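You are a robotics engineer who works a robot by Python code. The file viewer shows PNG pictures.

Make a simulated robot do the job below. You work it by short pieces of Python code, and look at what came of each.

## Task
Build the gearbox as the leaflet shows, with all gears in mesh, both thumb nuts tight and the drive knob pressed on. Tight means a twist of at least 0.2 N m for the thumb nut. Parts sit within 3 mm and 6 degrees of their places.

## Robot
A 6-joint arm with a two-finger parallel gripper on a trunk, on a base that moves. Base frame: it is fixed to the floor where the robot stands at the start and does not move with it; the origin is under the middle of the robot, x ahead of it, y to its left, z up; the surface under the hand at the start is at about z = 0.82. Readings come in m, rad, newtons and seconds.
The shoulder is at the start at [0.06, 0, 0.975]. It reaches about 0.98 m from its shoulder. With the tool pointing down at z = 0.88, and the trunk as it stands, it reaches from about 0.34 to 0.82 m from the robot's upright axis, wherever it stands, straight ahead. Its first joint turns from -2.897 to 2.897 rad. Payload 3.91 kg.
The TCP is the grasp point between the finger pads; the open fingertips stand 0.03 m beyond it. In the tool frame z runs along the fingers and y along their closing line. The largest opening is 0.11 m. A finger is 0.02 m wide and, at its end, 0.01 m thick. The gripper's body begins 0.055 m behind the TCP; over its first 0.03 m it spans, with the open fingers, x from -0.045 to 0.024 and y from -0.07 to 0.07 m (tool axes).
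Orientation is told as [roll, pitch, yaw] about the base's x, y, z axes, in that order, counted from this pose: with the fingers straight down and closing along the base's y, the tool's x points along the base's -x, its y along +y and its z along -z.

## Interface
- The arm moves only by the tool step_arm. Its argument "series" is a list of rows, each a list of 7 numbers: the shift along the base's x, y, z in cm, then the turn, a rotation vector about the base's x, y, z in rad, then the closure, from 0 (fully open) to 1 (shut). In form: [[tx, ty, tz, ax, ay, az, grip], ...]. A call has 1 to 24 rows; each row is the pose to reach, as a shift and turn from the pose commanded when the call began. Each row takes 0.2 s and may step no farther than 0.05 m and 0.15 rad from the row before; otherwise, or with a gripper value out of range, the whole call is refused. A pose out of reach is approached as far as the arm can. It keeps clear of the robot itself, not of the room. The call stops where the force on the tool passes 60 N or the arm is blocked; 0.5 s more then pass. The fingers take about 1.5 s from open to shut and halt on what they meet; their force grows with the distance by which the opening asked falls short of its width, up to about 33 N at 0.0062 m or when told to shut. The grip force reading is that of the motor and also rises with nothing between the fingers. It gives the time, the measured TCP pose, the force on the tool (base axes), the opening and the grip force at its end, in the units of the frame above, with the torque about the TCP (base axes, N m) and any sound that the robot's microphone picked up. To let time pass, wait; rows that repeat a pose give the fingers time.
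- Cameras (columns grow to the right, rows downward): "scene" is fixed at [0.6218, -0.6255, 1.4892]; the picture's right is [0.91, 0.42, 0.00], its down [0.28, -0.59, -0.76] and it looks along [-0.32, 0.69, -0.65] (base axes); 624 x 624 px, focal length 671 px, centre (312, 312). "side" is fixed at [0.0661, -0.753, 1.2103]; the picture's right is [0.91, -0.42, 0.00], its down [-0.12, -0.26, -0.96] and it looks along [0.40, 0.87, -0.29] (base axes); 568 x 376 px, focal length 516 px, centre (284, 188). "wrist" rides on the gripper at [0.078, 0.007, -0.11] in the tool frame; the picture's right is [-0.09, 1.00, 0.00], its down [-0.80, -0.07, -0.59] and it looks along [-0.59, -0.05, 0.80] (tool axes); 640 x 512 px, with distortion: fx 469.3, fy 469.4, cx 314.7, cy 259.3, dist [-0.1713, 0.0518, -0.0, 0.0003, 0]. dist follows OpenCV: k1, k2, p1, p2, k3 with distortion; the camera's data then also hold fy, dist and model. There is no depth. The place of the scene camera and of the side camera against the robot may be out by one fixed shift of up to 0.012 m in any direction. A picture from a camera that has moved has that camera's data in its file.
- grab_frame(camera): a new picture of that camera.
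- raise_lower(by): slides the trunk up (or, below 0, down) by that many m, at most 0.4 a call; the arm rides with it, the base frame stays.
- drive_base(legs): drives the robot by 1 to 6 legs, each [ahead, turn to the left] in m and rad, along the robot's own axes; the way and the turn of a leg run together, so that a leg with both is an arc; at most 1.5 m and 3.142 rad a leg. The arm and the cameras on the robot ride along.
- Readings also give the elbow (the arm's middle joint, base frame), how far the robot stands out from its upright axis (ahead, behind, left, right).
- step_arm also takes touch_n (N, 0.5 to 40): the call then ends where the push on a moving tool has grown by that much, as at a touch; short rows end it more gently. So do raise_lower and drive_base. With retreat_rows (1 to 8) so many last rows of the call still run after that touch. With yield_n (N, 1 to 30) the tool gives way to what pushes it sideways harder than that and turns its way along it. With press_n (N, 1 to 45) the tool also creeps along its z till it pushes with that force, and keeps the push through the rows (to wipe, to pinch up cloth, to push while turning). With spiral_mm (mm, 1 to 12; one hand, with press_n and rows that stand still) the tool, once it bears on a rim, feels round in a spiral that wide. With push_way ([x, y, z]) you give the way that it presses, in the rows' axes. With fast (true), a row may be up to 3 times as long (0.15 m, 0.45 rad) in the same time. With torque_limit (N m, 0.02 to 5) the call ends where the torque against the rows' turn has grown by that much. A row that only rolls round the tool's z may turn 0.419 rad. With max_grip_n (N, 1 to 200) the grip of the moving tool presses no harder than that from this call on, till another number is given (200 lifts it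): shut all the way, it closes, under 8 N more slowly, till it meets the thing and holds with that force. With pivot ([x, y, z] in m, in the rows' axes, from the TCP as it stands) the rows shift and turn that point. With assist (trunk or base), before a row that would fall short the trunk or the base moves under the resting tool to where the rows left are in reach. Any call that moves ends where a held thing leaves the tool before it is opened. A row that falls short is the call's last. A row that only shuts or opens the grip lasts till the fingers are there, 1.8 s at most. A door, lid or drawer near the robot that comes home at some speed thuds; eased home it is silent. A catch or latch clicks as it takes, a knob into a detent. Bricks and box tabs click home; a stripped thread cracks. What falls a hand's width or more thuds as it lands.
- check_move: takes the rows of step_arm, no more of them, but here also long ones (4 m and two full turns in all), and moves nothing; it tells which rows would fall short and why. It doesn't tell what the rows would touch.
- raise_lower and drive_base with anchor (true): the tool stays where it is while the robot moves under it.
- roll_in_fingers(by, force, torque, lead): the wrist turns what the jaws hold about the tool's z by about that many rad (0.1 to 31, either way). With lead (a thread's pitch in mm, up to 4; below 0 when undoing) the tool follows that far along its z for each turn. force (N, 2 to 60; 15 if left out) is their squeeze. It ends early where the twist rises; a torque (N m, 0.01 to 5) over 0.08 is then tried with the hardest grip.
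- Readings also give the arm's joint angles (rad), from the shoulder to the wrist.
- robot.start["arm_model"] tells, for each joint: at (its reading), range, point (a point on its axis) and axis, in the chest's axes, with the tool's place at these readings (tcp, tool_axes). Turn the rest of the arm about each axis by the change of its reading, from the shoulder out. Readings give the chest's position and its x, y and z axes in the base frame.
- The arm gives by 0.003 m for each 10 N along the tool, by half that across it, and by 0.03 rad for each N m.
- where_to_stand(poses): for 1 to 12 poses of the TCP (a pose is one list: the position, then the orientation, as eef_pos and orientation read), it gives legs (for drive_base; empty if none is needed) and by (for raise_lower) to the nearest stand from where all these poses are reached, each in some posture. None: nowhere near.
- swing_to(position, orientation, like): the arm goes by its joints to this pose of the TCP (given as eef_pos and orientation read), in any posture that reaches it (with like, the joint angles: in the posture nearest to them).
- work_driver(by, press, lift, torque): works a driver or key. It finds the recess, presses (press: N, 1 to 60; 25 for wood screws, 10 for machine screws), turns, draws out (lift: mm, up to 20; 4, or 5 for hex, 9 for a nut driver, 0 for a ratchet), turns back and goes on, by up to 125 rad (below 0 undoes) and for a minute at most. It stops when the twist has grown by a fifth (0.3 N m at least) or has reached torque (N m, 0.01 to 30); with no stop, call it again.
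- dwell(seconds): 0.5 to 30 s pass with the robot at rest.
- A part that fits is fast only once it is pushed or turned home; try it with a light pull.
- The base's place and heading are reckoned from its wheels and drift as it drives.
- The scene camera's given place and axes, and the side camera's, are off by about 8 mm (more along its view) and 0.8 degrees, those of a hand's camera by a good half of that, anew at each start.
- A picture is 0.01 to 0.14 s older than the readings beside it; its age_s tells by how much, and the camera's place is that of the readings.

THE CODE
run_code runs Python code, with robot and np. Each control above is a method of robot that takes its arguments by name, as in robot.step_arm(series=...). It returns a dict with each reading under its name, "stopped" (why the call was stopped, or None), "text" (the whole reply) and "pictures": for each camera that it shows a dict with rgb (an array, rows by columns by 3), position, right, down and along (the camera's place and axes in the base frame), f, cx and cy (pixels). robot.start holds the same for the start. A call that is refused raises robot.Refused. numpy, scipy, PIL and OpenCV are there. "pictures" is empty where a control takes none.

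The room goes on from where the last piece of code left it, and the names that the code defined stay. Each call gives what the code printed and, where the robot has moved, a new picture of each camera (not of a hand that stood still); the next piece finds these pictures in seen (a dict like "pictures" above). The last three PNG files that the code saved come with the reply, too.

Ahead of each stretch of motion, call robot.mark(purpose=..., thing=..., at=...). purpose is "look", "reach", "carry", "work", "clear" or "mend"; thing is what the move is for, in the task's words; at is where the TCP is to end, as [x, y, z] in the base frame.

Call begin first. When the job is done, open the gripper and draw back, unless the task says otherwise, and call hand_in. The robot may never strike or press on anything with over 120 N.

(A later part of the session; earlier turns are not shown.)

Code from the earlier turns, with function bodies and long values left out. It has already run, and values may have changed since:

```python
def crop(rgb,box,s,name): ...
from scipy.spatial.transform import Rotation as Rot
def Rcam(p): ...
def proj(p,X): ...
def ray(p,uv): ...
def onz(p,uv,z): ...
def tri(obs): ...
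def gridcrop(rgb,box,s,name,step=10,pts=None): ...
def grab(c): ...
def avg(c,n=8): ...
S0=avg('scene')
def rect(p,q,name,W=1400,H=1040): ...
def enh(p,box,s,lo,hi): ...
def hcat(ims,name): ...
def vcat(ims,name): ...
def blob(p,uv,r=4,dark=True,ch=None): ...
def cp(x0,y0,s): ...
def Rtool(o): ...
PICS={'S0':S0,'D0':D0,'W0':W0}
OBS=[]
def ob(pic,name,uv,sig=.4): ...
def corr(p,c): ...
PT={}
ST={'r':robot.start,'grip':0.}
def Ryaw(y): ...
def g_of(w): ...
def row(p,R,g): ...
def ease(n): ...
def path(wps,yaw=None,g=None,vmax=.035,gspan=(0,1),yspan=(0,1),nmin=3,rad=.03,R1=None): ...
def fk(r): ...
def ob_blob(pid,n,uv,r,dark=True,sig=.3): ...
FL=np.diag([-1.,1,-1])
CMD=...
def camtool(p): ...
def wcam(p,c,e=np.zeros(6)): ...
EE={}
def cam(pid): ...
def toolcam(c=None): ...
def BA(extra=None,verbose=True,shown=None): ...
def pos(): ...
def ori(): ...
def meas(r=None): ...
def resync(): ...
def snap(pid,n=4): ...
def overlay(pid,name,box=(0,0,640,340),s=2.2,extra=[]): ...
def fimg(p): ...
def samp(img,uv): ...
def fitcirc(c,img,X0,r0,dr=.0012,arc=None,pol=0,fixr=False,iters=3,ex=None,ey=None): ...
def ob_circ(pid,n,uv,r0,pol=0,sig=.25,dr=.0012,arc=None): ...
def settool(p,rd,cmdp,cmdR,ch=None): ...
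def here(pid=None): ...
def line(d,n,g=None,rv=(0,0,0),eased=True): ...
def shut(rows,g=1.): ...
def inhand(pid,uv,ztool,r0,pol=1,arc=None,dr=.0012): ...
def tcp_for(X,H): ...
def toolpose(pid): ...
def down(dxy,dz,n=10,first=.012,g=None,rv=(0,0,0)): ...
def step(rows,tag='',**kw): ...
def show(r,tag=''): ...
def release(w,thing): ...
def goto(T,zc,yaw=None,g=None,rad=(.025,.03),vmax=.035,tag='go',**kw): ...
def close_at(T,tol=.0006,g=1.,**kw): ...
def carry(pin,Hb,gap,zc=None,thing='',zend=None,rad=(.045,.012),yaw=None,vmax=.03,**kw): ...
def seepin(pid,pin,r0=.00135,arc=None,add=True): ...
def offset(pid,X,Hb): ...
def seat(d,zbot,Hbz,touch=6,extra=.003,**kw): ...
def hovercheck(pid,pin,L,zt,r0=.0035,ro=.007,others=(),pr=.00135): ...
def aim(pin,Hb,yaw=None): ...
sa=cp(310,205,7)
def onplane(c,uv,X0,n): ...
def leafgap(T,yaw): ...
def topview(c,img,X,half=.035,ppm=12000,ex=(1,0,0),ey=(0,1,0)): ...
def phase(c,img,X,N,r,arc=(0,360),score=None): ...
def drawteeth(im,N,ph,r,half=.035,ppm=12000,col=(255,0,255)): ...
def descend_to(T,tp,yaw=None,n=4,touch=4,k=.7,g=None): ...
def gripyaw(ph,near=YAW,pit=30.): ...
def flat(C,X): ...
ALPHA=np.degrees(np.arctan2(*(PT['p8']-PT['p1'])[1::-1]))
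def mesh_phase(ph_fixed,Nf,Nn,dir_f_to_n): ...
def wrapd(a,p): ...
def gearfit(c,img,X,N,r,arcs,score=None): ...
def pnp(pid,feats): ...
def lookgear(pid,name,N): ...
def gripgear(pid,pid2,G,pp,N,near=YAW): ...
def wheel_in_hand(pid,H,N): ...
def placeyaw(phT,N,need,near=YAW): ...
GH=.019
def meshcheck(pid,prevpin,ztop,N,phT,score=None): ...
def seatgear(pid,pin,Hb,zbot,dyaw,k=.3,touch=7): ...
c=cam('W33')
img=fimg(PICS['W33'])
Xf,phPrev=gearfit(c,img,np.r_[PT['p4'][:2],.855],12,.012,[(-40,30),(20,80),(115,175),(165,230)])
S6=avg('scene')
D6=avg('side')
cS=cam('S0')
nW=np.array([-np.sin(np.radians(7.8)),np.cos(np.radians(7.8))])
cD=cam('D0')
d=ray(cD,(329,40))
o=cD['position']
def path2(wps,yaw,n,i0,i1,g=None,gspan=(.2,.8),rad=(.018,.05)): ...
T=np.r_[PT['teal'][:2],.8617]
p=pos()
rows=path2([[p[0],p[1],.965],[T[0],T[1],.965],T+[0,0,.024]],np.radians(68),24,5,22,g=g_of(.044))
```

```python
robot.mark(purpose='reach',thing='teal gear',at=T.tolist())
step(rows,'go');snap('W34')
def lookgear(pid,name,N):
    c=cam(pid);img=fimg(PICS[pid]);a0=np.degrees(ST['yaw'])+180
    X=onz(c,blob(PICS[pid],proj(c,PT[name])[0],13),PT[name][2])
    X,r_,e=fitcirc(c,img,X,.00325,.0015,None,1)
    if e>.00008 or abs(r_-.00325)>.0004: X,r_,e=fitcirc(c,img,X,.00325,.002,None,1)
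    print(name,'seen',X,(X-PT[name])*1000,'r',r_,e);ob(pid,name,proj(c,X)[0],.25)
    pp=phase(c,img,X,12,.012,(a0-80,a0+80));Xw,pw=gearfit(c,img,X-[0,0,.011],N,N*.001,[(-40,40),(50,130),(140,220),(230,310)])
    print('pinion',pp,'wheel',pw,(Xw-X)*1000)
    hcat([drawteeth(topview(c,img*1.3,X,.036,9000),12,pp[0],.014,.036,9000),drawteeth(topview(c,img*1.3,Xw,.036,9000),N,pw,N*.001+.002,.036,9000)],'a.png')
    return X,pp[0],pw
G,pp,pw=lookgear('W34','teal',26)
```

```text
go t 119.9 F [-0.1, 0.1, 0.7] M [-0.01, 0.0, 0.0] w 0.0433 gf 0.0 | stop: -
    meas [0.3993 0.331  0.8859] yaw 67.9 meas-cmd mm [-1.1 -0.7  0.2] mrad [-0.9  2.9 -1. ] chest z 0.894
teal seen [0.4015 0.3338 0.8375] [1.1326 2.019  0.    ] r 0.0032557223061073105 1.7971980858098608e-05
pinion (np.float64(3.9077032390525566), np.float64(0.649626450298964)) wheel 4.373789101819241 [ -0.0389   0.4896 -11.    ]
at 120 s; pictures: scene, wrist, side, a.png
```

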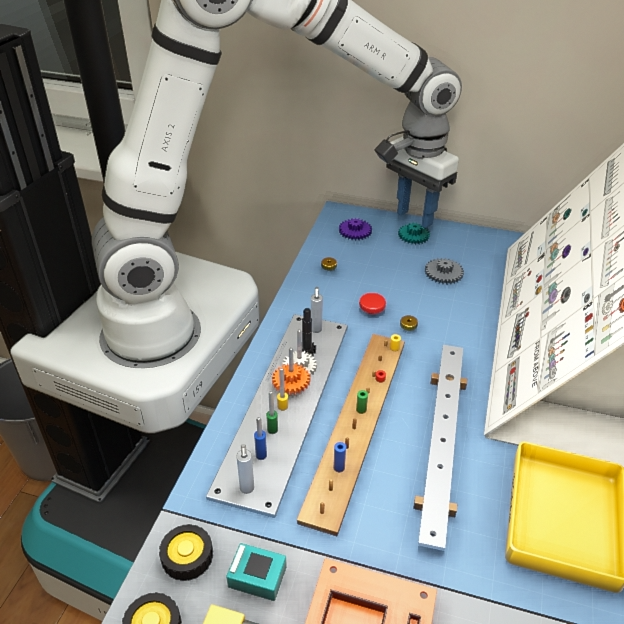

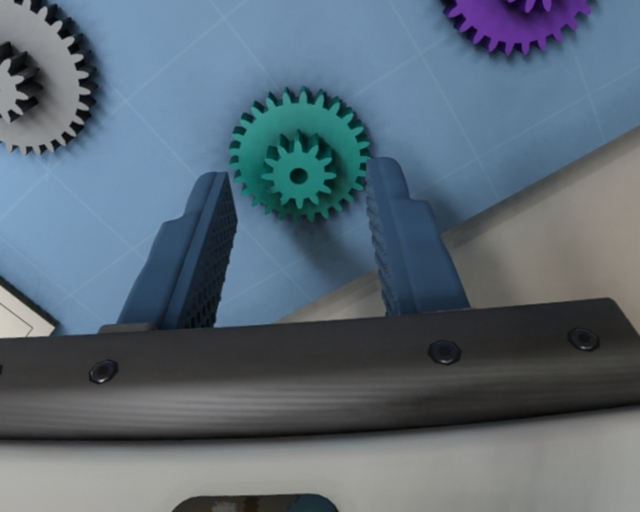

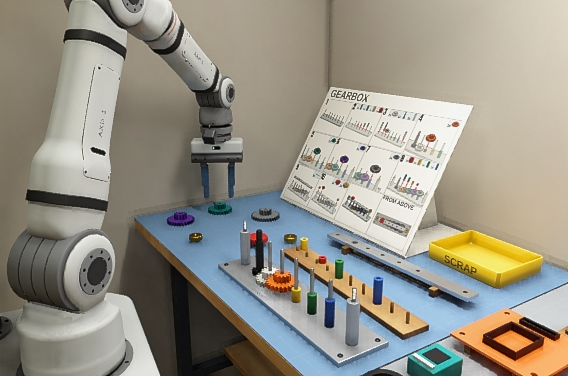

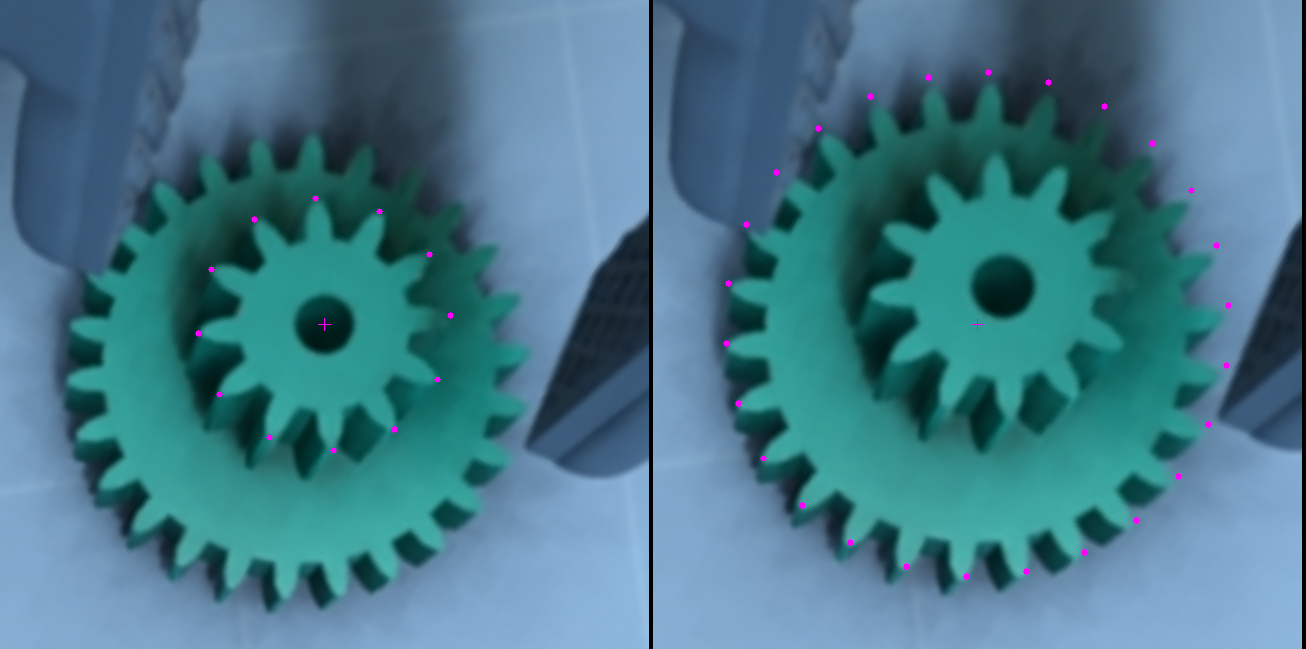

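```python
H=gripgear('W34','W35',G,pp,26);zt=H[2]
def wheel_in_hand(pid,H,N,score=None):
    tc=toolcam();img=fimg(PICS[pid]);X=H+[0,0,.011]
    ph=phase(tc,img,X,N,N*.001,(-45,45),score);pq=phase(tc,img,H,12,.012,(-60,60),score);print('in hand wheel',ph,'pinion',pq)
    return ph[0],pq[0],drawteeth(topview(tc,img*1.4,X,.036,12000),N,ph[0],N*.001+.002,.036,12000)
greenish=lambda q:q[:,1]-q[:,0]
phT,pqT,im=wheel_in_hand('W35',H,26,greenish);hcat([im],'a.png')
print('world phase now',(np.degrees(ST['yaw'])+180-phT)%(360/26),'was',pw)
```

```text
down t 121.2 F [-0.1, 0.4, -1.1] M [-0.01, -0.01, 0.04] w 0.0433 gf 0.0 | stop: -
    meas [0.4012 0.3337 0.8609] yaw 78.9 meas-cmd mm [-0.4  0.4 -0.8] mrad [-2.9  3.   0.1] chest z 0.894
shut t 122.2 F [0.2, 0.8, 1.1] M [0.03, 0.01, -0.01] w 0.0256 gf 33.0 | stop: -
    ['mean force: [0.03, -0.16, 0.4]']
    meas [0.4008 0.3342 0.8609] yaw 78.9 meas-cmd mm [-0.7  1.  -0.8] mrad [-2.4  2.2  0.1] chest z 0.894
inhand [-0.63 -0.19 23.31] r 3.3 err 0.02
in hand wheel (np.float64(6.059122731465336), np.float64(0.6305257470324137)) pinion (np.float64(14.078092472532788), np.float64(0.6070877510342517))
world phase now 3.617811276818017 was 4.373789101819241
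at 122 s; pictures: scene, wrist, side, a.png
```

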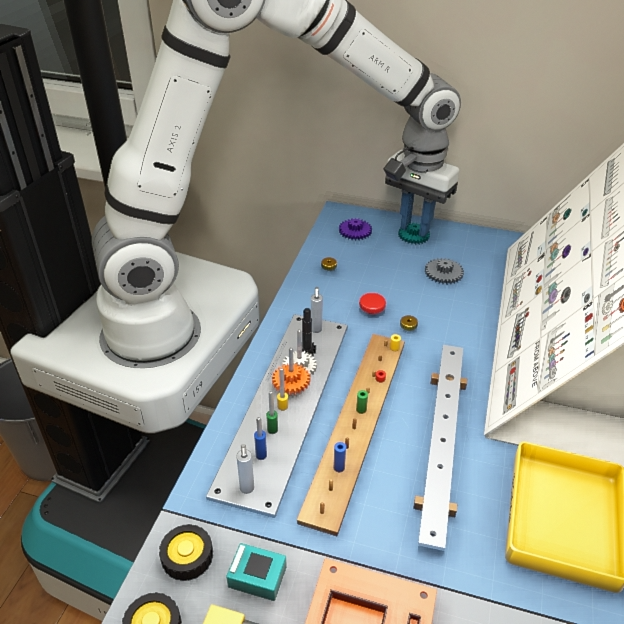

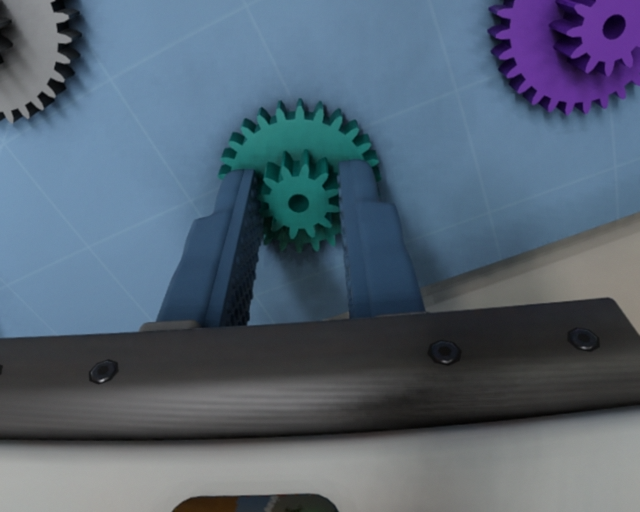

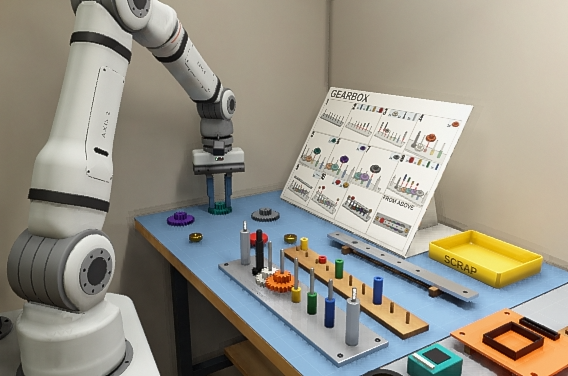

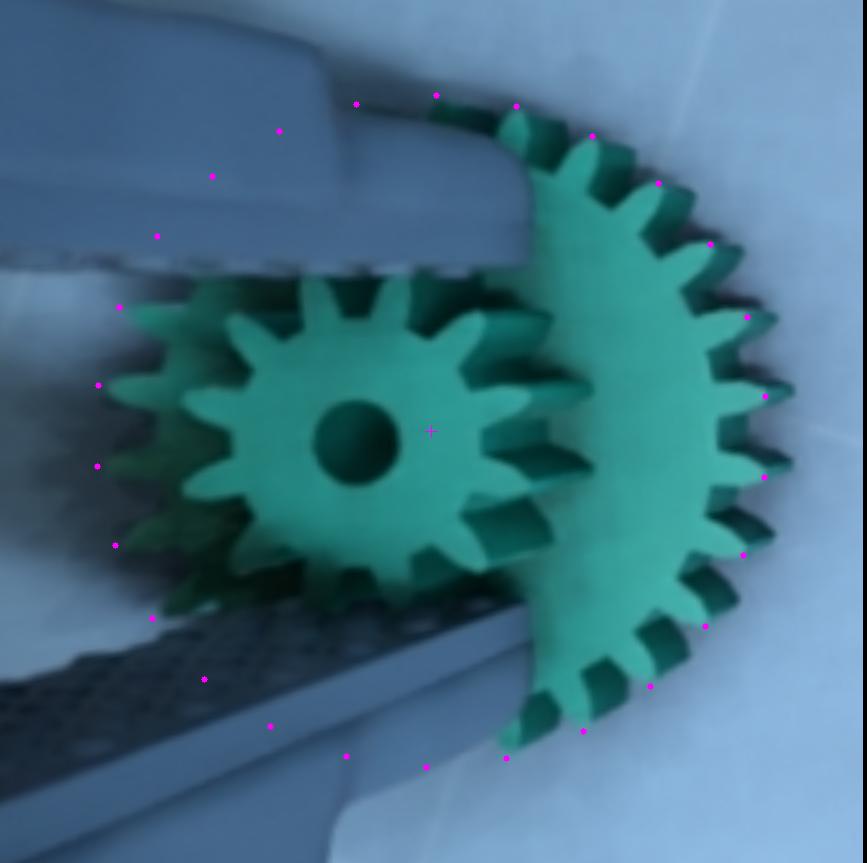

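```python
ob_circ('W35','purple',(613.5,27),.00325,1)
Y2=np.radians(98)
need=mesh_phase(0.3,12,26,ALPHA);yp=placeyaw(phT,26,need,np.radians(92));print(need,np.degrees(yp))
Hb=H+[0,0,GH]
carry('p5',Hb,.016,zc=.974,thing='teal gear',zend=.846+Hb[2],yaw=yp,yspan=(.1,.8),rad=(.07,.016),vmax=.045)
snap('W36');H=inhand('W36',None,zt,.00325,dr=.002);Hb=H+[0,0,GH]
overlay('W36','a.png',(160,0,440,330),3.6)
```

```text
W35 purple uv [613.6  26.7] r 3.29 err 0.01
11.141359465232043 86.43125142746663
carry t 126.1 F [0.5, 1.0, 0.2] M [-0.04, 0.0, 0.02] w 0.0256 gf 32.6 | stop: -
    meas [ 0.3695 -0.1294  0.9534] yaw 86.4 meas-cmd mm [ 1.3 -1.4 -0.6] mrad [ 1.  -2.9  0.2] chest z 0.894
inhand [-0.63 -0.19 23.31] r 3.26 err 0.02
at 126 s; pictures: scene, wrist, side, a.png
```

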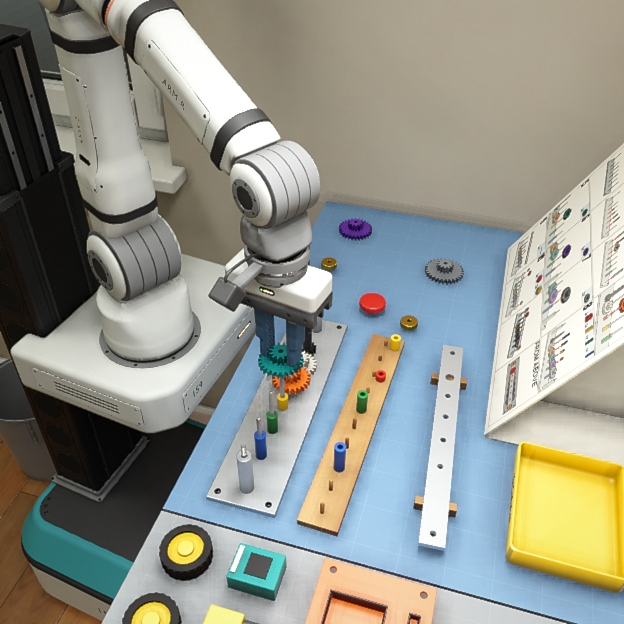

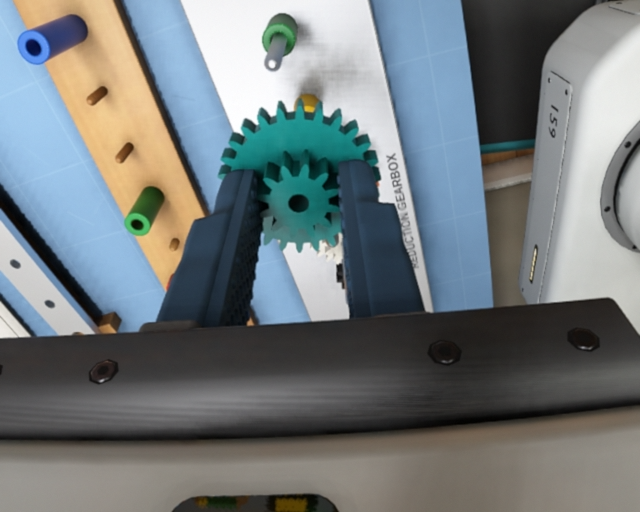

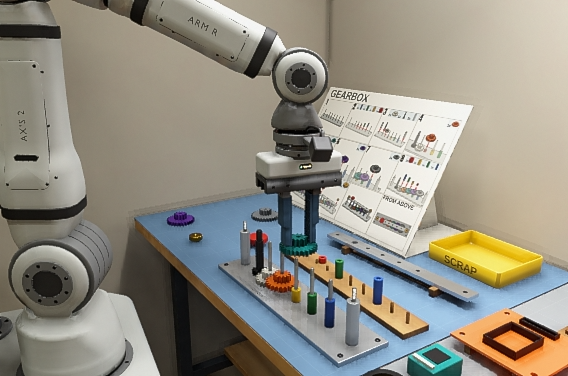

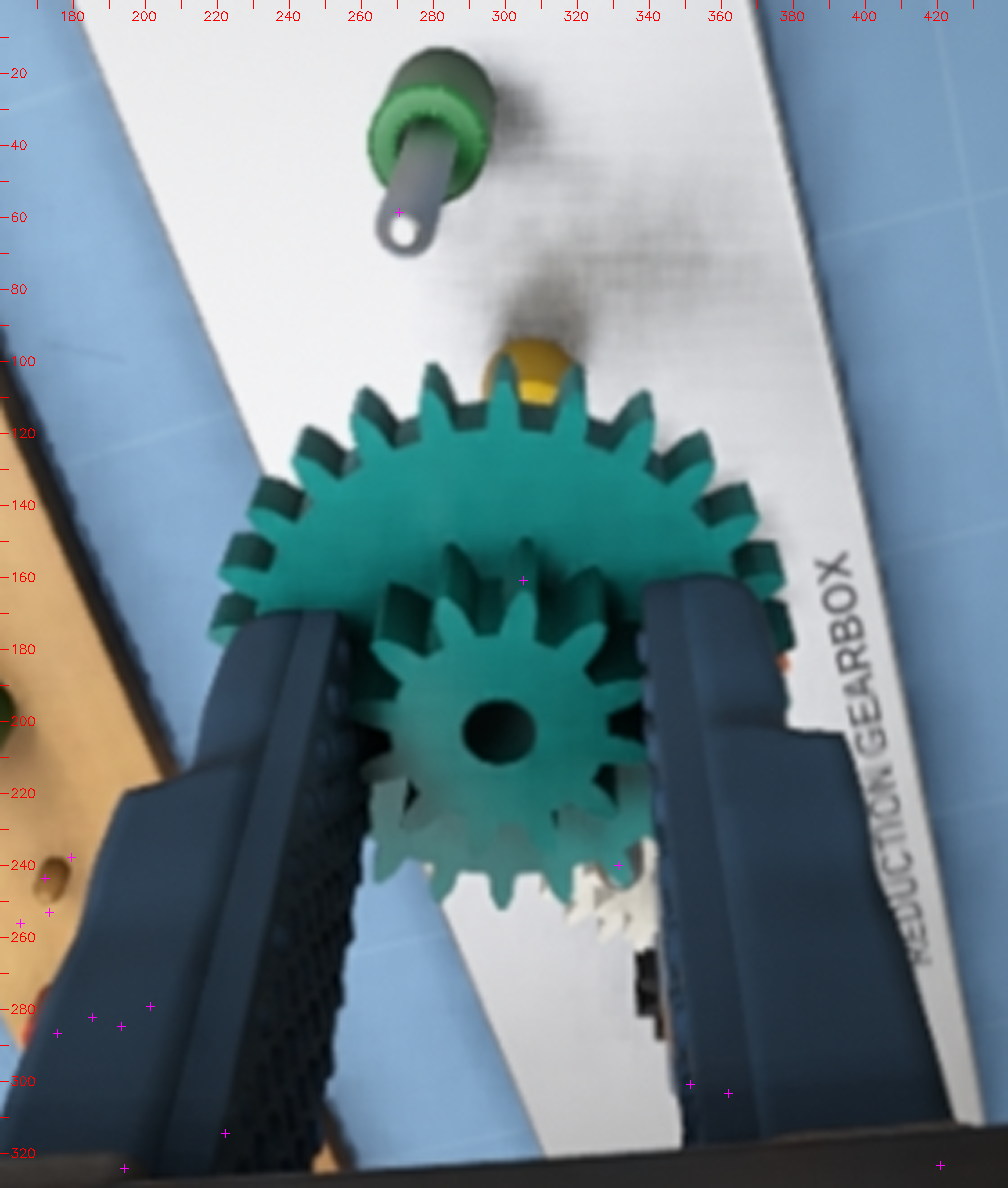

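```python
ob_circ('W36','p6',(271.6,63.6),.00135,-1,dr=.0007)
for n,uv in[('b2n',(33,47)),('g1n',(138,225)),('h5',(15.5,264)),('h4',(50,304))]: ob_circ('W36',n,uv,.0035,1)
old={k:v.copy() for k,v in PT.items()}
BA(flat,shown=['p1','p2','p3','p4','p5','p6','p7','p8','h1','h8','teal','purple','orange'])
print([(n,((PT[n]-old[n])*1000).round(2).tolist()) for n in('p4','p5','p6','p7')])
print([round(np.linalg.norm((PT['p%d'%i]-PT['p%d'%(i+1)])[:2])*1000,2) for i in range(1,8)])
```

```text
W36 p6 uv [271.6  63.7] r 1.28 err 0.05
W36 b2n uv [32.9 47.2] r 3.38 err 0.03
W36 g1n uv [136.7 224.4] r 3.31 err 0.02
W36 h5 uv [ 14.8 263.7] r 3.5 err 0.04
W36 h4 uv [ 49.4 303.7] r 3.5 err 0.04
S0 rms 0.26  []
D0 rms 0.17  []
W0 rms 0.27 [-0.5 -0.   0.3  0.9 -0.7  0.7] []
W1 rms 0.22 [-0.4 -0.4  0.1  0.6 -0.8  1.5] []
W2 rms 0.16 [-0.7  0.1  0.  -0.1  0.5  2.1] []
W3 rms 0.27 [-0.2  0.2  0.8 -0.8  0.5  2.4] [('h5', [-0.1, -0.6]), ('h8', [-0.2, 0.8])]
W5 rms 0.1 [-0.1 -0.1  0.2  0.2 -0.4  0.3] []
W4 rms 0.05 [-0.2  0.3 -0.1  0.2  0.3  0.7] []
W6 rms 0.07 [ 0.   0.7  0.6 -0.1 -0.2  0.5] []
W7 rms 0.06 [ 0.  -0.   0.2 -0.1 -0.   0.1] []
W8 rms 0.07 [-0.3  0.7 -0.1  0.3  0.2  0.2] []
W9 rms 0.1 [ 0.   0.2  0.3 -0.2 -1.8 -0.1] []
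W11 rms 1.81 [-0.3 -0.4 -0.6 -1.1 -0.3 -7.2] [('g1n', [0.1, 5.1])]
W14 rms 0.4 [-0.1 -0.8 -0.1 -0.3 -0.  -5.4] [('g1n', [0.2, 0.9])]
W15 rms 0.09 [-0.2 -0.1  0.5 -0.9  1.3 -0.2] []
W17 rms 0.31 [ 0.3  0.   0.4 -0.   1.3  1.4] [('p5', [0.0, 0.8])]
W18 rms 0.02 [ 0.2 -0.2  0.1  0.  -0.  -0. ] []
W16 rms 0.04 [-0.4  0.   0.1 -0.   0.1 -0.1] []
W19 rms 0.07 [ 0.4 -0.2 -0.   0.  -0.5  0.1] []
W21 rms 0.6 [ 0.6  0.4 -0.5  1.3 -0.1  0.7] [('g1n', [0.2, -1.6])]
W12 rms 0.08 [ 1.4  0.1 -0.3 -0.  -0.3 -0.2] []
W10 rms 0.05 [ 0.3  0.9 -0.2  0.1 -0.  -0.1] []
W22 rms 0.03 [-0.1 -0.  -0.1  0.2  0.3  0.2] []
W23 rms 2.37 [ 0.2 -0.7  0.2  2.   2.7 -0.9] [('h8', [0.0, -0.7]), ('b2n', [0.3, 5.7])]
W25 rms 0.57 [-0.3 -0.2 -0.2 -0.3  0.4 -0.3] [('g1n', [1.4, -1.6])]
W26 rms 0.09 [ 0.  -0.4  0.  -0.5 -0.3 -0.4] []
W27 rms 0.1 [ 0.3  0.4 -0.1  0.4  0.1  0.7] []
W29 rms 0.15 [-0.1  0.2  0.  -0.1 -0.3  0.5] []
W30 rms 0.03 [-0.4  0.  -0.   0.   0.2  0. ] []
W32 rms 0.9 [-0.1 -0.7 -0.2 -0.4  0.6 -0.5] [('g1n', [-1.0, 2.2])]
W34 rms 0.01 [-0.1 -0.  -0.  -0.   0.1  0. ] []
W35 rms 0.02 [-0.1 -0.2  0.  -0.   0.   0.2] []
W36 rms 9.75 [   5.3    0.3   -5.1   -1.4    2.1 -133.5] [('b2n', [0.3, 23.0]), ('g1n', [14.2, 0.6]), ('h5', [-9.2, -9.3]), ('h4', [-0.2, -6.8])]
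W [-0.0052  0.0037  0.0032  0.0017 -0.0034 -0.0062] sd [0.0002 0.0002 0.0003 0.0009 0.001  0.0008]
tool res [[0.5, 0.3], [1.1, -0.2], [-0.2, 0.8], [-0.7, 0.8], [2.5, 0.4], [2.1, 0.6], [-1.3, 0.7], [-0.4, 0.0]]
p1 [0.3473 0.0277 0.9056] [0.2 0.2 0.4]
p2 [ 0.3537 -0.0202  0.8625] [0.2 0.2 0.5]
p3 [ 0.3584 -0.0545  0.8969] [0.2 0.2 0.4]
p4 [ 0.3632 -0.09    0.8968] [0.2 0.2 0.4]
p5 [ 0.3681 -0.1272  0.8965] [0.2 0.2 0.4]
p6 [ 0.3735 -0.1666  0.8967] [0.2 0.2 0.4]
p7 [ 0.3791 -0.208   0.8966] [0.2 0.2 0.4]
p8 [ 0.3855 -0.2556  0.9057] [0.2 0.3 0.4]
h1 [0.544  0.0502 0.8391] [0.3 0.3 0.5]
h8 [ 0.5988 -0.2301  0.8391] [0.3 0.3 0.5]
teal [0.4012 0.3331 0.8386] [0.4 0.5 0.5]
purple [0.3021 0.304  0.8386] [0.4 0.5 0.5]
orange [0.3818 0.1823 0.8387] [0.3 0.3 0.5]
[('p4', [-0.19, -0.17, 0.96]), ('p5', [-0.35, 0.1, 0.79]), ('p6', [-0.42, 0.33, 0.88]), ('p7', [-0.43, 0.36, 0.68])]
[np.float64(48.37), np.float64(34.59), np.float64(35.78), np.float64(37.61), np.float64(39.68), np.float64(41.81), np.float64(48.0)]
at 126 s; pictures: none, as the robot has not moved
```

```python
PT.update(old);EE['W36']=np.zeros(6)
for k in('W11','W14','W23'): EE[k]=np.zeros(6)
print({n:proj(cam('W36'),PT[n])[0].round(1).tolist() for n in('h2','h3','h4','h5','h6','b2n','g1n')})
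OBS[:]=[o for o in OBS if not(o[0]=='W36' and o[1] in('h4','h5'))]
for uv in[(14.8,263.7),(49.4,303.7)]:
    n=min(('h2','h3','h4','h5','h6'),key=lambda n:np.linalg.norm(proj(cam('W36'),PT[n])[0]-uv));print(n);ob('W36',n,uv,.25)
BA(flat,shown=['p1','p2','p3','p4','p5','p6','p7','p8','h1','h8','teal','purple','orange'])
print([(n,((PT[n]-old[n])*1000).round(2).tolist()) for n in('p4','p5','p6','p7')])
print([round(np.linalg.norm((PT['p%d'%i]-PT['p%d'%(i+1)])[:2])*1000,2) for i in range(1,8)])
```

```text
{'h2': [79.1, 336.2], 'h3': [49.0, 302.3], 'h4': [14.1, 262.2], 'h5': [-25.6, 214.5], 'h6': [-72.2, 157.9], 'b2n': [30.9, 42.4], 'g1n': [134.9, 219.9]}
h4
h3
S0 rms 0.22  []
D0 rms 0.16  []
W0 rms 0.18 [-0.4  0.1  0.2  0.9  0.2 -0.1] []
W1 rms 0.2 [-0.3 -0.2  0.2  0.3  0.4  0.1] []
W2 rms 0.1 [-0.4  0.2 -0.4 -0.4  0.7 -0.2] []
W3 rms 0.11 [ 0.1 -0.1  0.3  0.2  0.4  0.6] []
W5 rms 0.11 [ 0.  -0.2 -0.   0.2 -0.5 -0.5] []
W4 rms 0.05 [ 0.1 -0.  -0.4 -0.1  0.4 -0.2] []
W6 rms 0.05 [ 0.1  0.4  0.3 -0.2 -0.5 -0.3] []
W7 rms 0.01 [ 0.3 -0.2  0.1 -0.  -0.  -0. ] []
W8 rms 0.13 [-0.1  1.   0.   0.4  0.1  0.1] []
W9 rms 0.1 [-0.  -0.1  0.3 -0.3 -2.1  0. ] []
W11 rms 0.14 [ 0.1  0.3 -0.2  0.8  0.8  1.6] []
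W14 rms 0.13 [ 0.1  0.  -0.2  0.   0.4  0.2] []
W15 rms 0.07 [-0.1 -0.2  0.3 -0.7  0.9 -0.3] []
W17 rms 0.09 [ 0.3  0.1 -0.   0.1  0.3  0.7] []
W18 rms 0.02 [ 0.2 -0.1  0.   0.  -0.  -0.1] []
W16 rms 0.02 [-0.2  0.   0.  -0.   0.1 -0.1] []
W19 rms 0.05 [ 0.4 -0.2 -0.1 -0.  -0.6 -0. ] []
W21 rms 0.09 [ 0.5  0.3 -0.   0.3  0.1 -0.2] []
W12 rms 0.03 [ 0.1  0.3 -0.1  0.1 -0.  -0. ] []
W10 rms 0.04 [ 0.2  0.5 -0.1  0.  -0.  -0.1] []
W22 rms 0.04 [-0.1 -0.3  0.1  0.3 -0.   0.4] []
W23 rms 0.12 [-0.3  0.  -0.1 -0.8  0.2  0.3] []
W25 rms 0.14 [-0.3 -0.2  0.  -0.5  0.8 -0.9] []
W26 rms 0.08 [-0.  -0.5  0.1 -0.5 -0.1 -0.9] []
W27 rms 0.09 [ 0.2  0.2 -0.  -0.5 -0.3  0.1] []
W29 rms 0.07 [ 0.1  0.2 -0.1  0.3 -0.3  0. ] []
W30 rms 0.03 [-0.6  0.  -0.   0.   0.2  0. ] []
W32 rms 0.15 [-0.1 -0.1 -0.3 -0.5 -0.2 -0.2] []
W34 rms 0.01 [-0.1 -0.  -0.  -0.   0.   0. ] []
W35 rms 0.01 [-0.  -0.2 -0.  -0.  -0.   0.2] []
W36 rms 0.13 [ 0.1 -0.9  0.  -1.2  0.2  0.1] []
W [-0.0045  0.0041  0.0029  0.0041 -0.0028 -0.0051] sd [0.0002 0.0002 0.0003 0.0008 0.0008 0.0007]
tool res [[0.7, 0.4], [1.2, -0.3], [-1.4, 1.4], [-1.9, 1.1], [2.4, 0.7], [1.9, 0.5], [-2.2, 1.3], [-1.3, 0.3]]
p1 [0.3474 0.0278 0.906 ] [0.2 0.2 0.4]
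p2 [ 0.3539 -0.0199  0.8623] [0.2 0.2 0.5]
p3 [ 0.3585 -0.0537  0.8965] [0.2 0.2 0.4]
p4 [ 0.3633 -0.0892  0.8964] [0.1 0.2 0.4]
p5 [ 0.3684 -0.1268  0.8963] [0.1 0.2 0.4]
p6 [ 0.3738 -0.1665  0.8964] [0.1 0.2 0.4]
p7 [ 0.3794 -0.2079  0.8965] [0.2 0.2 0.4]
p8 [ 0.3858 -0.2555  0.9059] [0.2 0.3 0.4]
h1 [0.5443 0.0502 0.839 ] [0.3 0.3 0.5]
h8 [ 0.5992 -0.2298  0.8389] [0.3 0.3 0.5]
teal [0.4011 0.3331 0.8387] [0.4 0.5 0.6]
purple [0.3018 0.3038 0.8386] [0.4 0.5 0.6]
orange [0.3817 0.1825 0.8388] [0.3 0.3 0.5]
[('p4', [-0.07, 0.62, 0.59]), ('p5', [-0.09, 0.54, 0.56]), ('p6', [-0.12, 0.43, 0.58]), ('p7', [-0.15, 0.42, 0.59])]
[np.float64(48.17), np.float64(34.05), np.float64(35.85), np.float64(37.96), np.float64(40.03), np.float64(41.84), np.float64(47.99)]
at 126 s; pictures: none, as the robot has not moved
```

```python
Z0=.8266;TIP=.0323
zt=here('W35')[2]-PT['teal'][2];H=inhand('W36',None,zt,.00325,dr=.002);Hb=H+[0,0,GH]
phT,pqT,im=wheel_in_hand('W36',H,26,greenish)
c=cam('W33');Xf,phPrev=gearfit(c,fimg(PICS['W33']),np.r_[PT['p4'][:2],Z0+.029],12,.012,[(-40,30),(20,80),(115,175),(165,230)]);print(phPrev)
yaw_now=Rot.from_matrix(toolpose('W36')[1]@FL).as_euler('xyz')[2]
dy=placeyaw(phT,26,mesh_phase(phPrev,12,26,ALPHA),yaw_now)-yaw_now;print('yaw fix',np.degrees(dy))
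def aim(pin,Hb,yaw=None):
    want=PT[pin]-Rtool([0,0,ST['yaw'] if yaw is None else yaw])@Hb-np.array([0,.0002,0])
    d=pos()-want;print('cmd-want mm',(d[:2]*1000).round(2));return d
e=seatgear('W36','p5',Hb,Z0+.02,dy)
```

```text
inhand [ 0.15 -0.11 22.11] r 3.25 err 0.02
in hand wheel (np.float64(6.475124624872474), np.float64(0.6280006488772064)) pinion (np.float64(15.241560633760391), np.float64(0.6564395556796384))
0.6093412446063908
yaw fix 0.27280277306221806
part-pin mm [ 1.49 -3.7  15.96]
cmd-want mm [-0.04 -1.11]
down t 129.5 F [0.2, -0.8, 1.3] M [-0.03, 0.02, 0.02] w 0.0256 gf 32.8 | stop: stopped in row 8: the force on the tool changed by as much as was asked; the commanded pose now lies on the row's line, as far along as the tool got
    meas [ 0.3692 -0.1256  0.8888] yaw 86.4 meas-cmd mm [1.4 0.5 0. ] mrad [ 1.2 -2.1 -0. ] chest z 0.894
bottom above seat mm 1.1
at 130 s; pictures: scene, wrist, side
```

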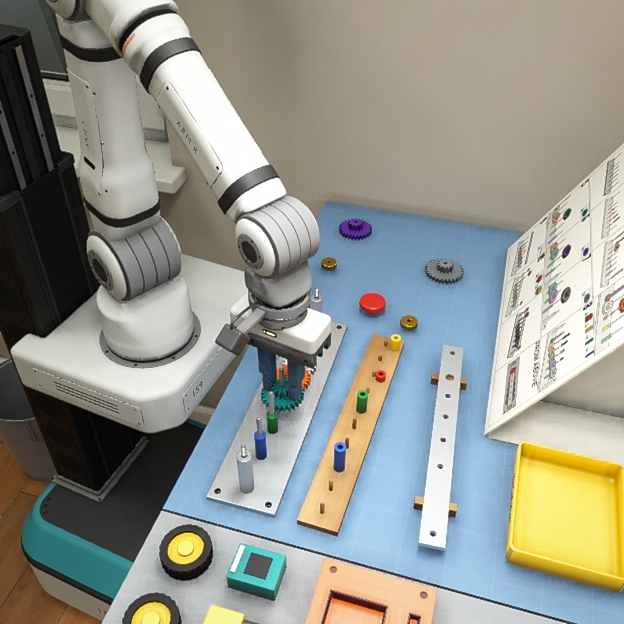

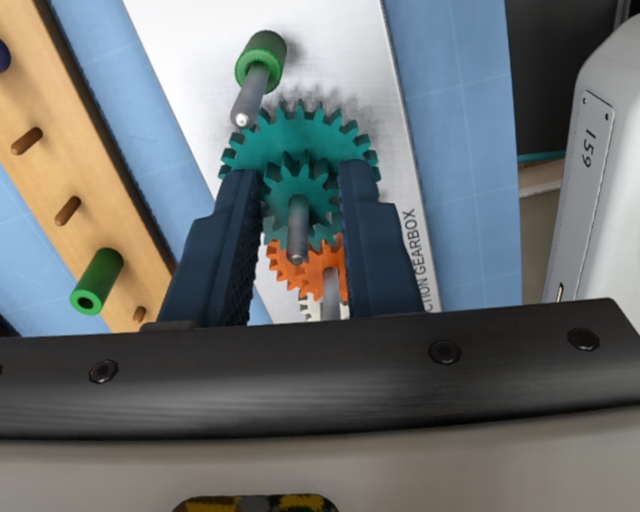

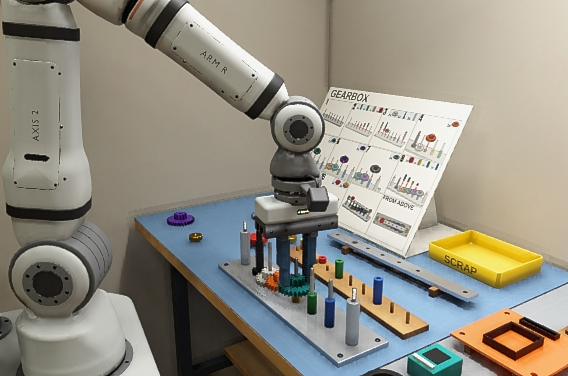

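```python
GH=.0197
release(.040,'teal gear')
def pinion_after(pid,pin,ztop,score=None):
    snap(pid);c=cam(pid);img=fimg(PICS[pid]);a0=np.degrees(ST['yaw'])+180
    Xf,ph=gearfit(c,img,np.r_[PT[pin][:2],ztop],12,.012,[(a0-130,a0-65),(a0-70,a0-5),(a0+5,a0+70),(a0+65,a0+130)],score)
    print('pinion phase',round(ph,1),'centre off',((Xf-PT[pin])[:2]*1000).round(2),'expected',round((a0-pqT)%30,1));return ph
phPrev=pinion_after('W37','p5',Z0+.04,greenish)
c=cam('W35');ph,q=phase(c,fimg(PICS['W35']),PT['purple'],12,.012,(0,120));print(ph,q)
yg=gripyaw(ph,np.radians(88));print(np.degrees(yg))
T=np.r_[PT['purple'][:2],PT['purple'][2]-.0088+TIP]
robot.mark(purpose='reach',thing='purple gear',at=T.tolist())
goto(T+[0,0,.022],0.965,yg,g=g_of(.044),rad=(.018,.06),gspan=(.2,.8),yspan=(.2,.9),vmax=.045)
snap('W38');G,pp,pw=lookgear('W38','purple',28)
```

```text
open t 130.1 F [-0.6, 0.1, -1.0] M [0.0, -0.04, 0.02] w 0.0404 gf 0.0 | stop: -
    ['mean force: [-0.1, -0.29, 0.09]']
    meas [ 0.3692 -0.1256  0.8887] yaw 86.4 meas-cmd mm [ 1.4  0.5 -0.1] mrad [ 1.2 -2.1 -0. ] chest z 0.894
pinion phase 11.0 centre off [1.05 1.06] expected 11.2
23.6506256603045 0.6476858601227647
98.65062566030451
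go t 134.0 F [0.4, 0.4, 0.3] M [-0.03, -0.01, 0.01] w 0.0437 gf 0.2 | stop: -
    meas [0.3044 0.3058 0.8845] yaw 98.5 meas-cmd mm [2.6 2.  0.4] mrad [ 3.2 -1.  -2. ] chest z 0.894
purple seen [0.3017 0.3035 0.8386] [-0.1307 -0.2505  0.    ] r 0.003265598273623677 1.9155287416541605e-05
pinion (np.float64(24.900024018727603), np.float64(0.6454457429010946)) wheel 9.68575285317431 [  0.291   -0.0462 -11.    ]
at 134 s; pictures: scene, wrist, side, a.png
```

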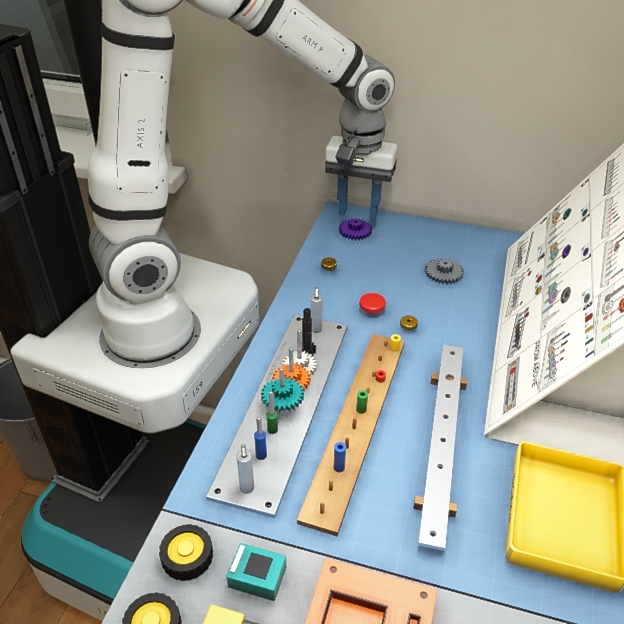

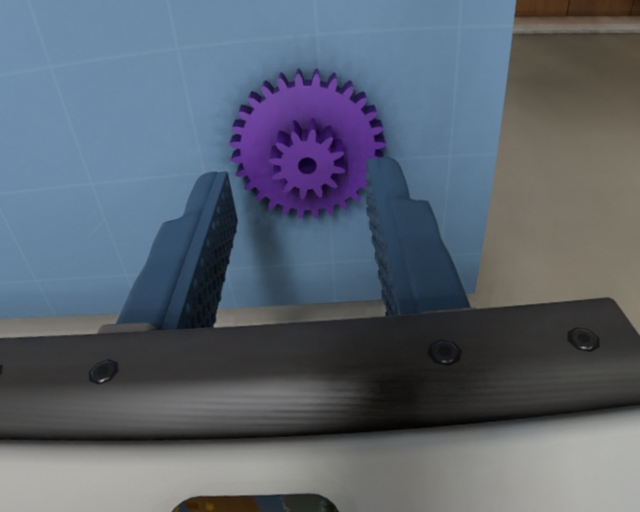

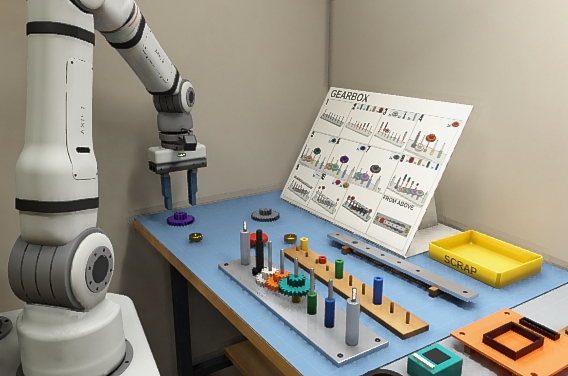

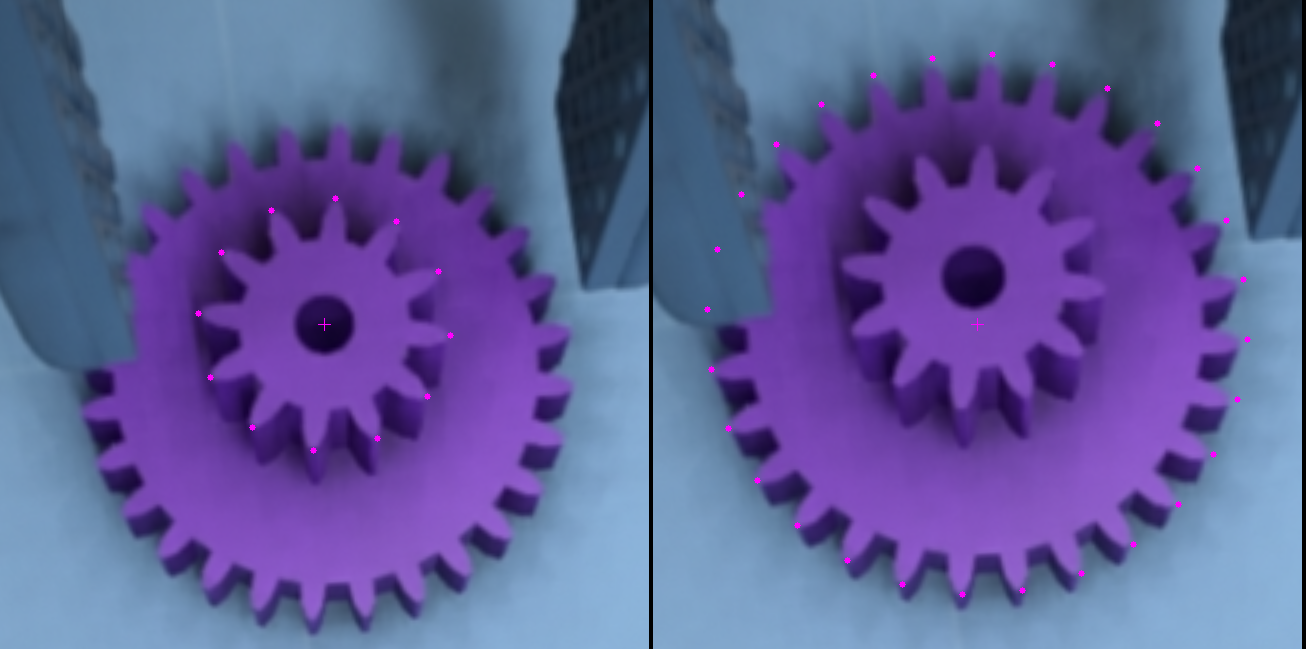

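```python
H=gripgear('W38','W39',G,pp,28);zt=H[2]
purplish=lambda q:q[:,0]*1.0-q[:,1]*.4
phT,pqT,im=wheel_in_hand('W39',H,28,purplish);hcat([im],'b.png')
print('world phase now',(np.degrees(ST['yaw'])+180-phT)%(360/28),'was',pw)
if ST['r']['width']>.024 and abs(H[0])<.003:
    need=mesh_phase(phPrev,12,28,ALPHA);yp=placeyaw(phT,28,need,Y2);print(need,np.degrees(yp))
    Hb=H+[0,0,GH]
    carry('p6',Hb,.016,zc=.974,thing='purple gear',zend=Z0+.03+Hb[2],yaw=yp,yspan=(.1,.8),rad=(.07,.016),vmax=.042)
    snap('W40');H=inhand('W40',None,zt,.00325,dr=.002);Hb=H+[0,0,GH]
    overlay('W40','a.png',(160,0,440,330),3)
```

```text
down t 135.2 F [-0.1, 0.4, -0.7] M [0.02, 0.02, -0.04] w 0.0437 gf 0.1 | stop: -
    meas [0.3004 0.3018 0.8623] yaw 100.1 meas-cmd mm [-0.2 -1.   0.4] mrad [ 1.3 -0.9  3.1] chest z 0.894
shut t 136.0 F [0.0, -0.6, -0.7] M [0.0, 0.01, -0.04] w 0.0255 gf 32.9 | stop: -
    ['mean force: [0.17, -0.1, 0.06]']
    meas [0.3012 0.3019 0.8628] yaw 100.0 meas-cmd mm [ 0.7 -0.8  0.9] mrad [ 1.8 -1.4  1.7] chest z 0.894
inhand [-0.93 -0.16 23.91] r 3.29 err 0.02
in hand wheel (np.float64(0.47433995074625107), np.float64(0.6505156425332881)) pinion (np.float64(14.840902556187642), np.float64(0.6347069175585996))
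world phase now 9.425684067981354 was 9.68575285317431
12.736056414433605 103.21039636517989
carry t 140.3 F [-0.1, 0.5, -0.7] M [-0.01, -0.01, 0.02] w 0.0255 gf 33.1 | stop: -
    meas [ 0.3751 -0.1688  0.9555] yaw 103.3 meas-cmd mm [ 1.3 -1.4 -0.5] mrad [-2.3 -0.3  2.2] chest z 0.894
inhand [-0.92 -0.15 23.91] r 3.24 err 0.02
at 140 s; pictures: scene, wrist, side, b.png, a.png
```

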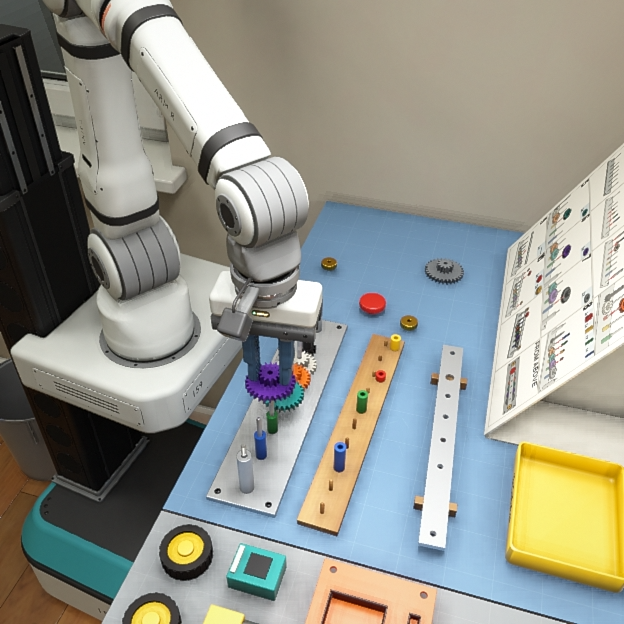

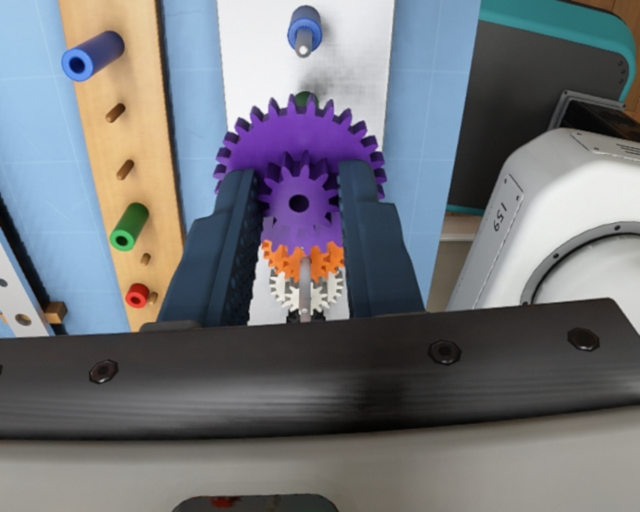

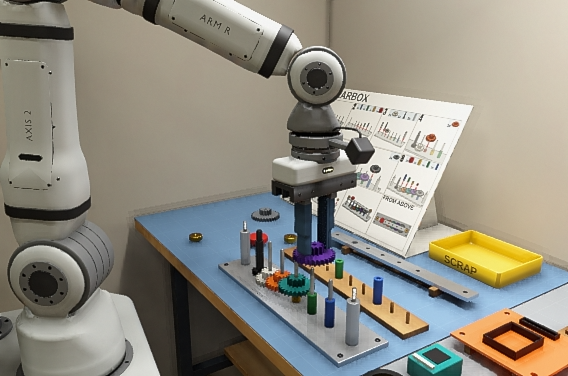

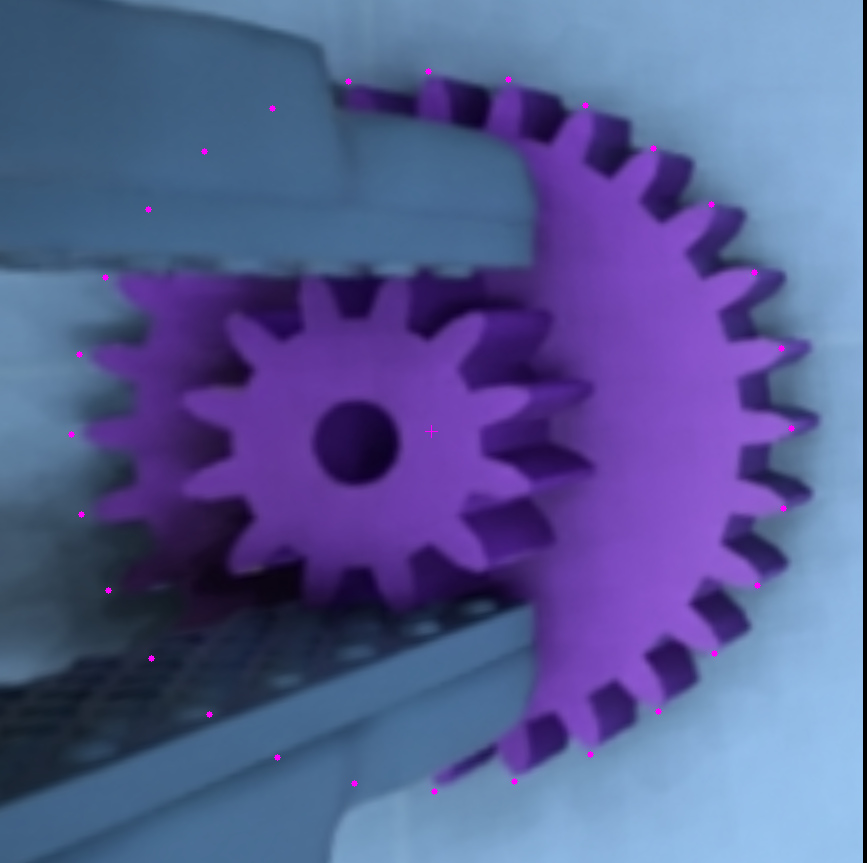

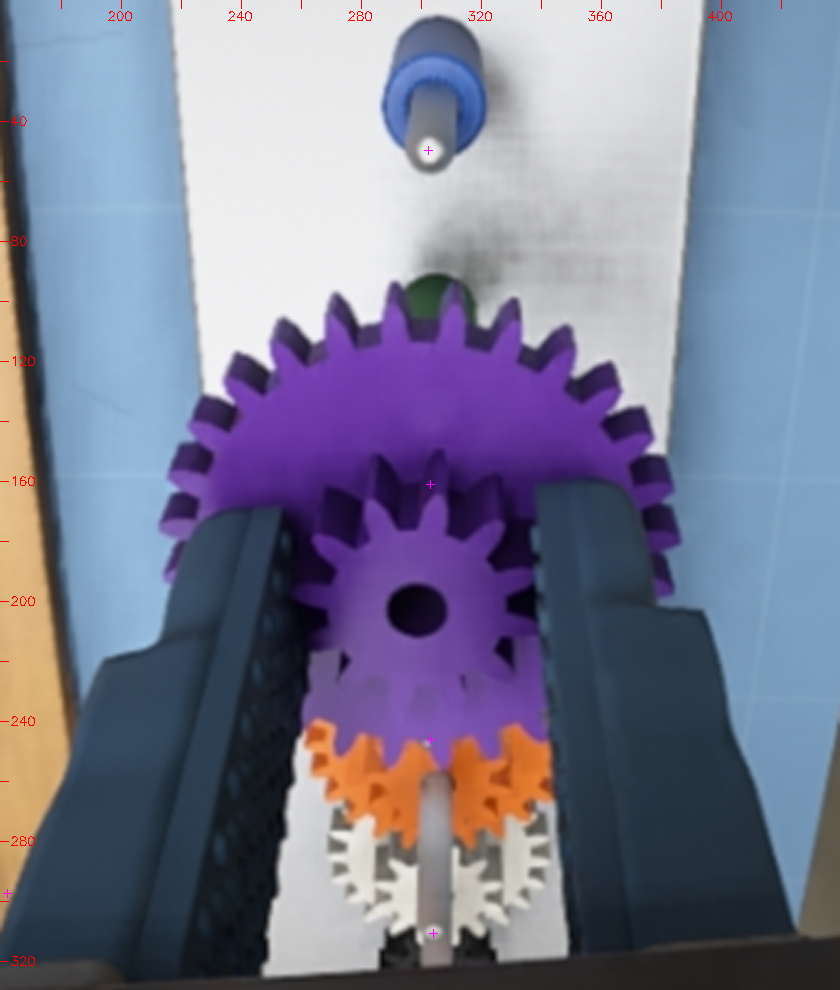

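```python
pnp('W40',[('p7',.00135,-1),('b2n',.0034,1),('g1n',.0034,1),('r1n',.0034,1)])
yaw_now=Rot.from_matrix(toolpose('W40')[1]@FL).as_euler('xyz')[2]
dy=placeyaw(phT,28,need,yaw_now)-yaw_now;print('yaw fix',np.degrees(dy))
e=seatgear('W40','p6',Hb,Z0+.03,dy,k=.35)
```

```text
W40 pnp [ 0.23 -0.02  0.1  -1.39 -0.21 -0.57] res [[0.1, 0.1], [-0.2, -0.0], [-0.1, 0.1], [0.1, -0.3]]
yaw fix -0.08820510381323715
part-pin mm [ 1.26 -1.56 15.78]
cmd-want mm [-0.    0.18]
down t 142.9 F [0.9, 0.3, 0.5] M [-0.01, 0.0, -0.03] w 0.0255 gf 32.8 | stop: -
    meas [ 0.3738 -0.1664  0.8993] yaw 103.3 meas-cmd mm [0.4 0.6 0.6] mrad [0.1 0.5 1.6] chest z 0.8941
bottom above seat mm -0.9
at 143 s; pictures: scene, wrist, side
```

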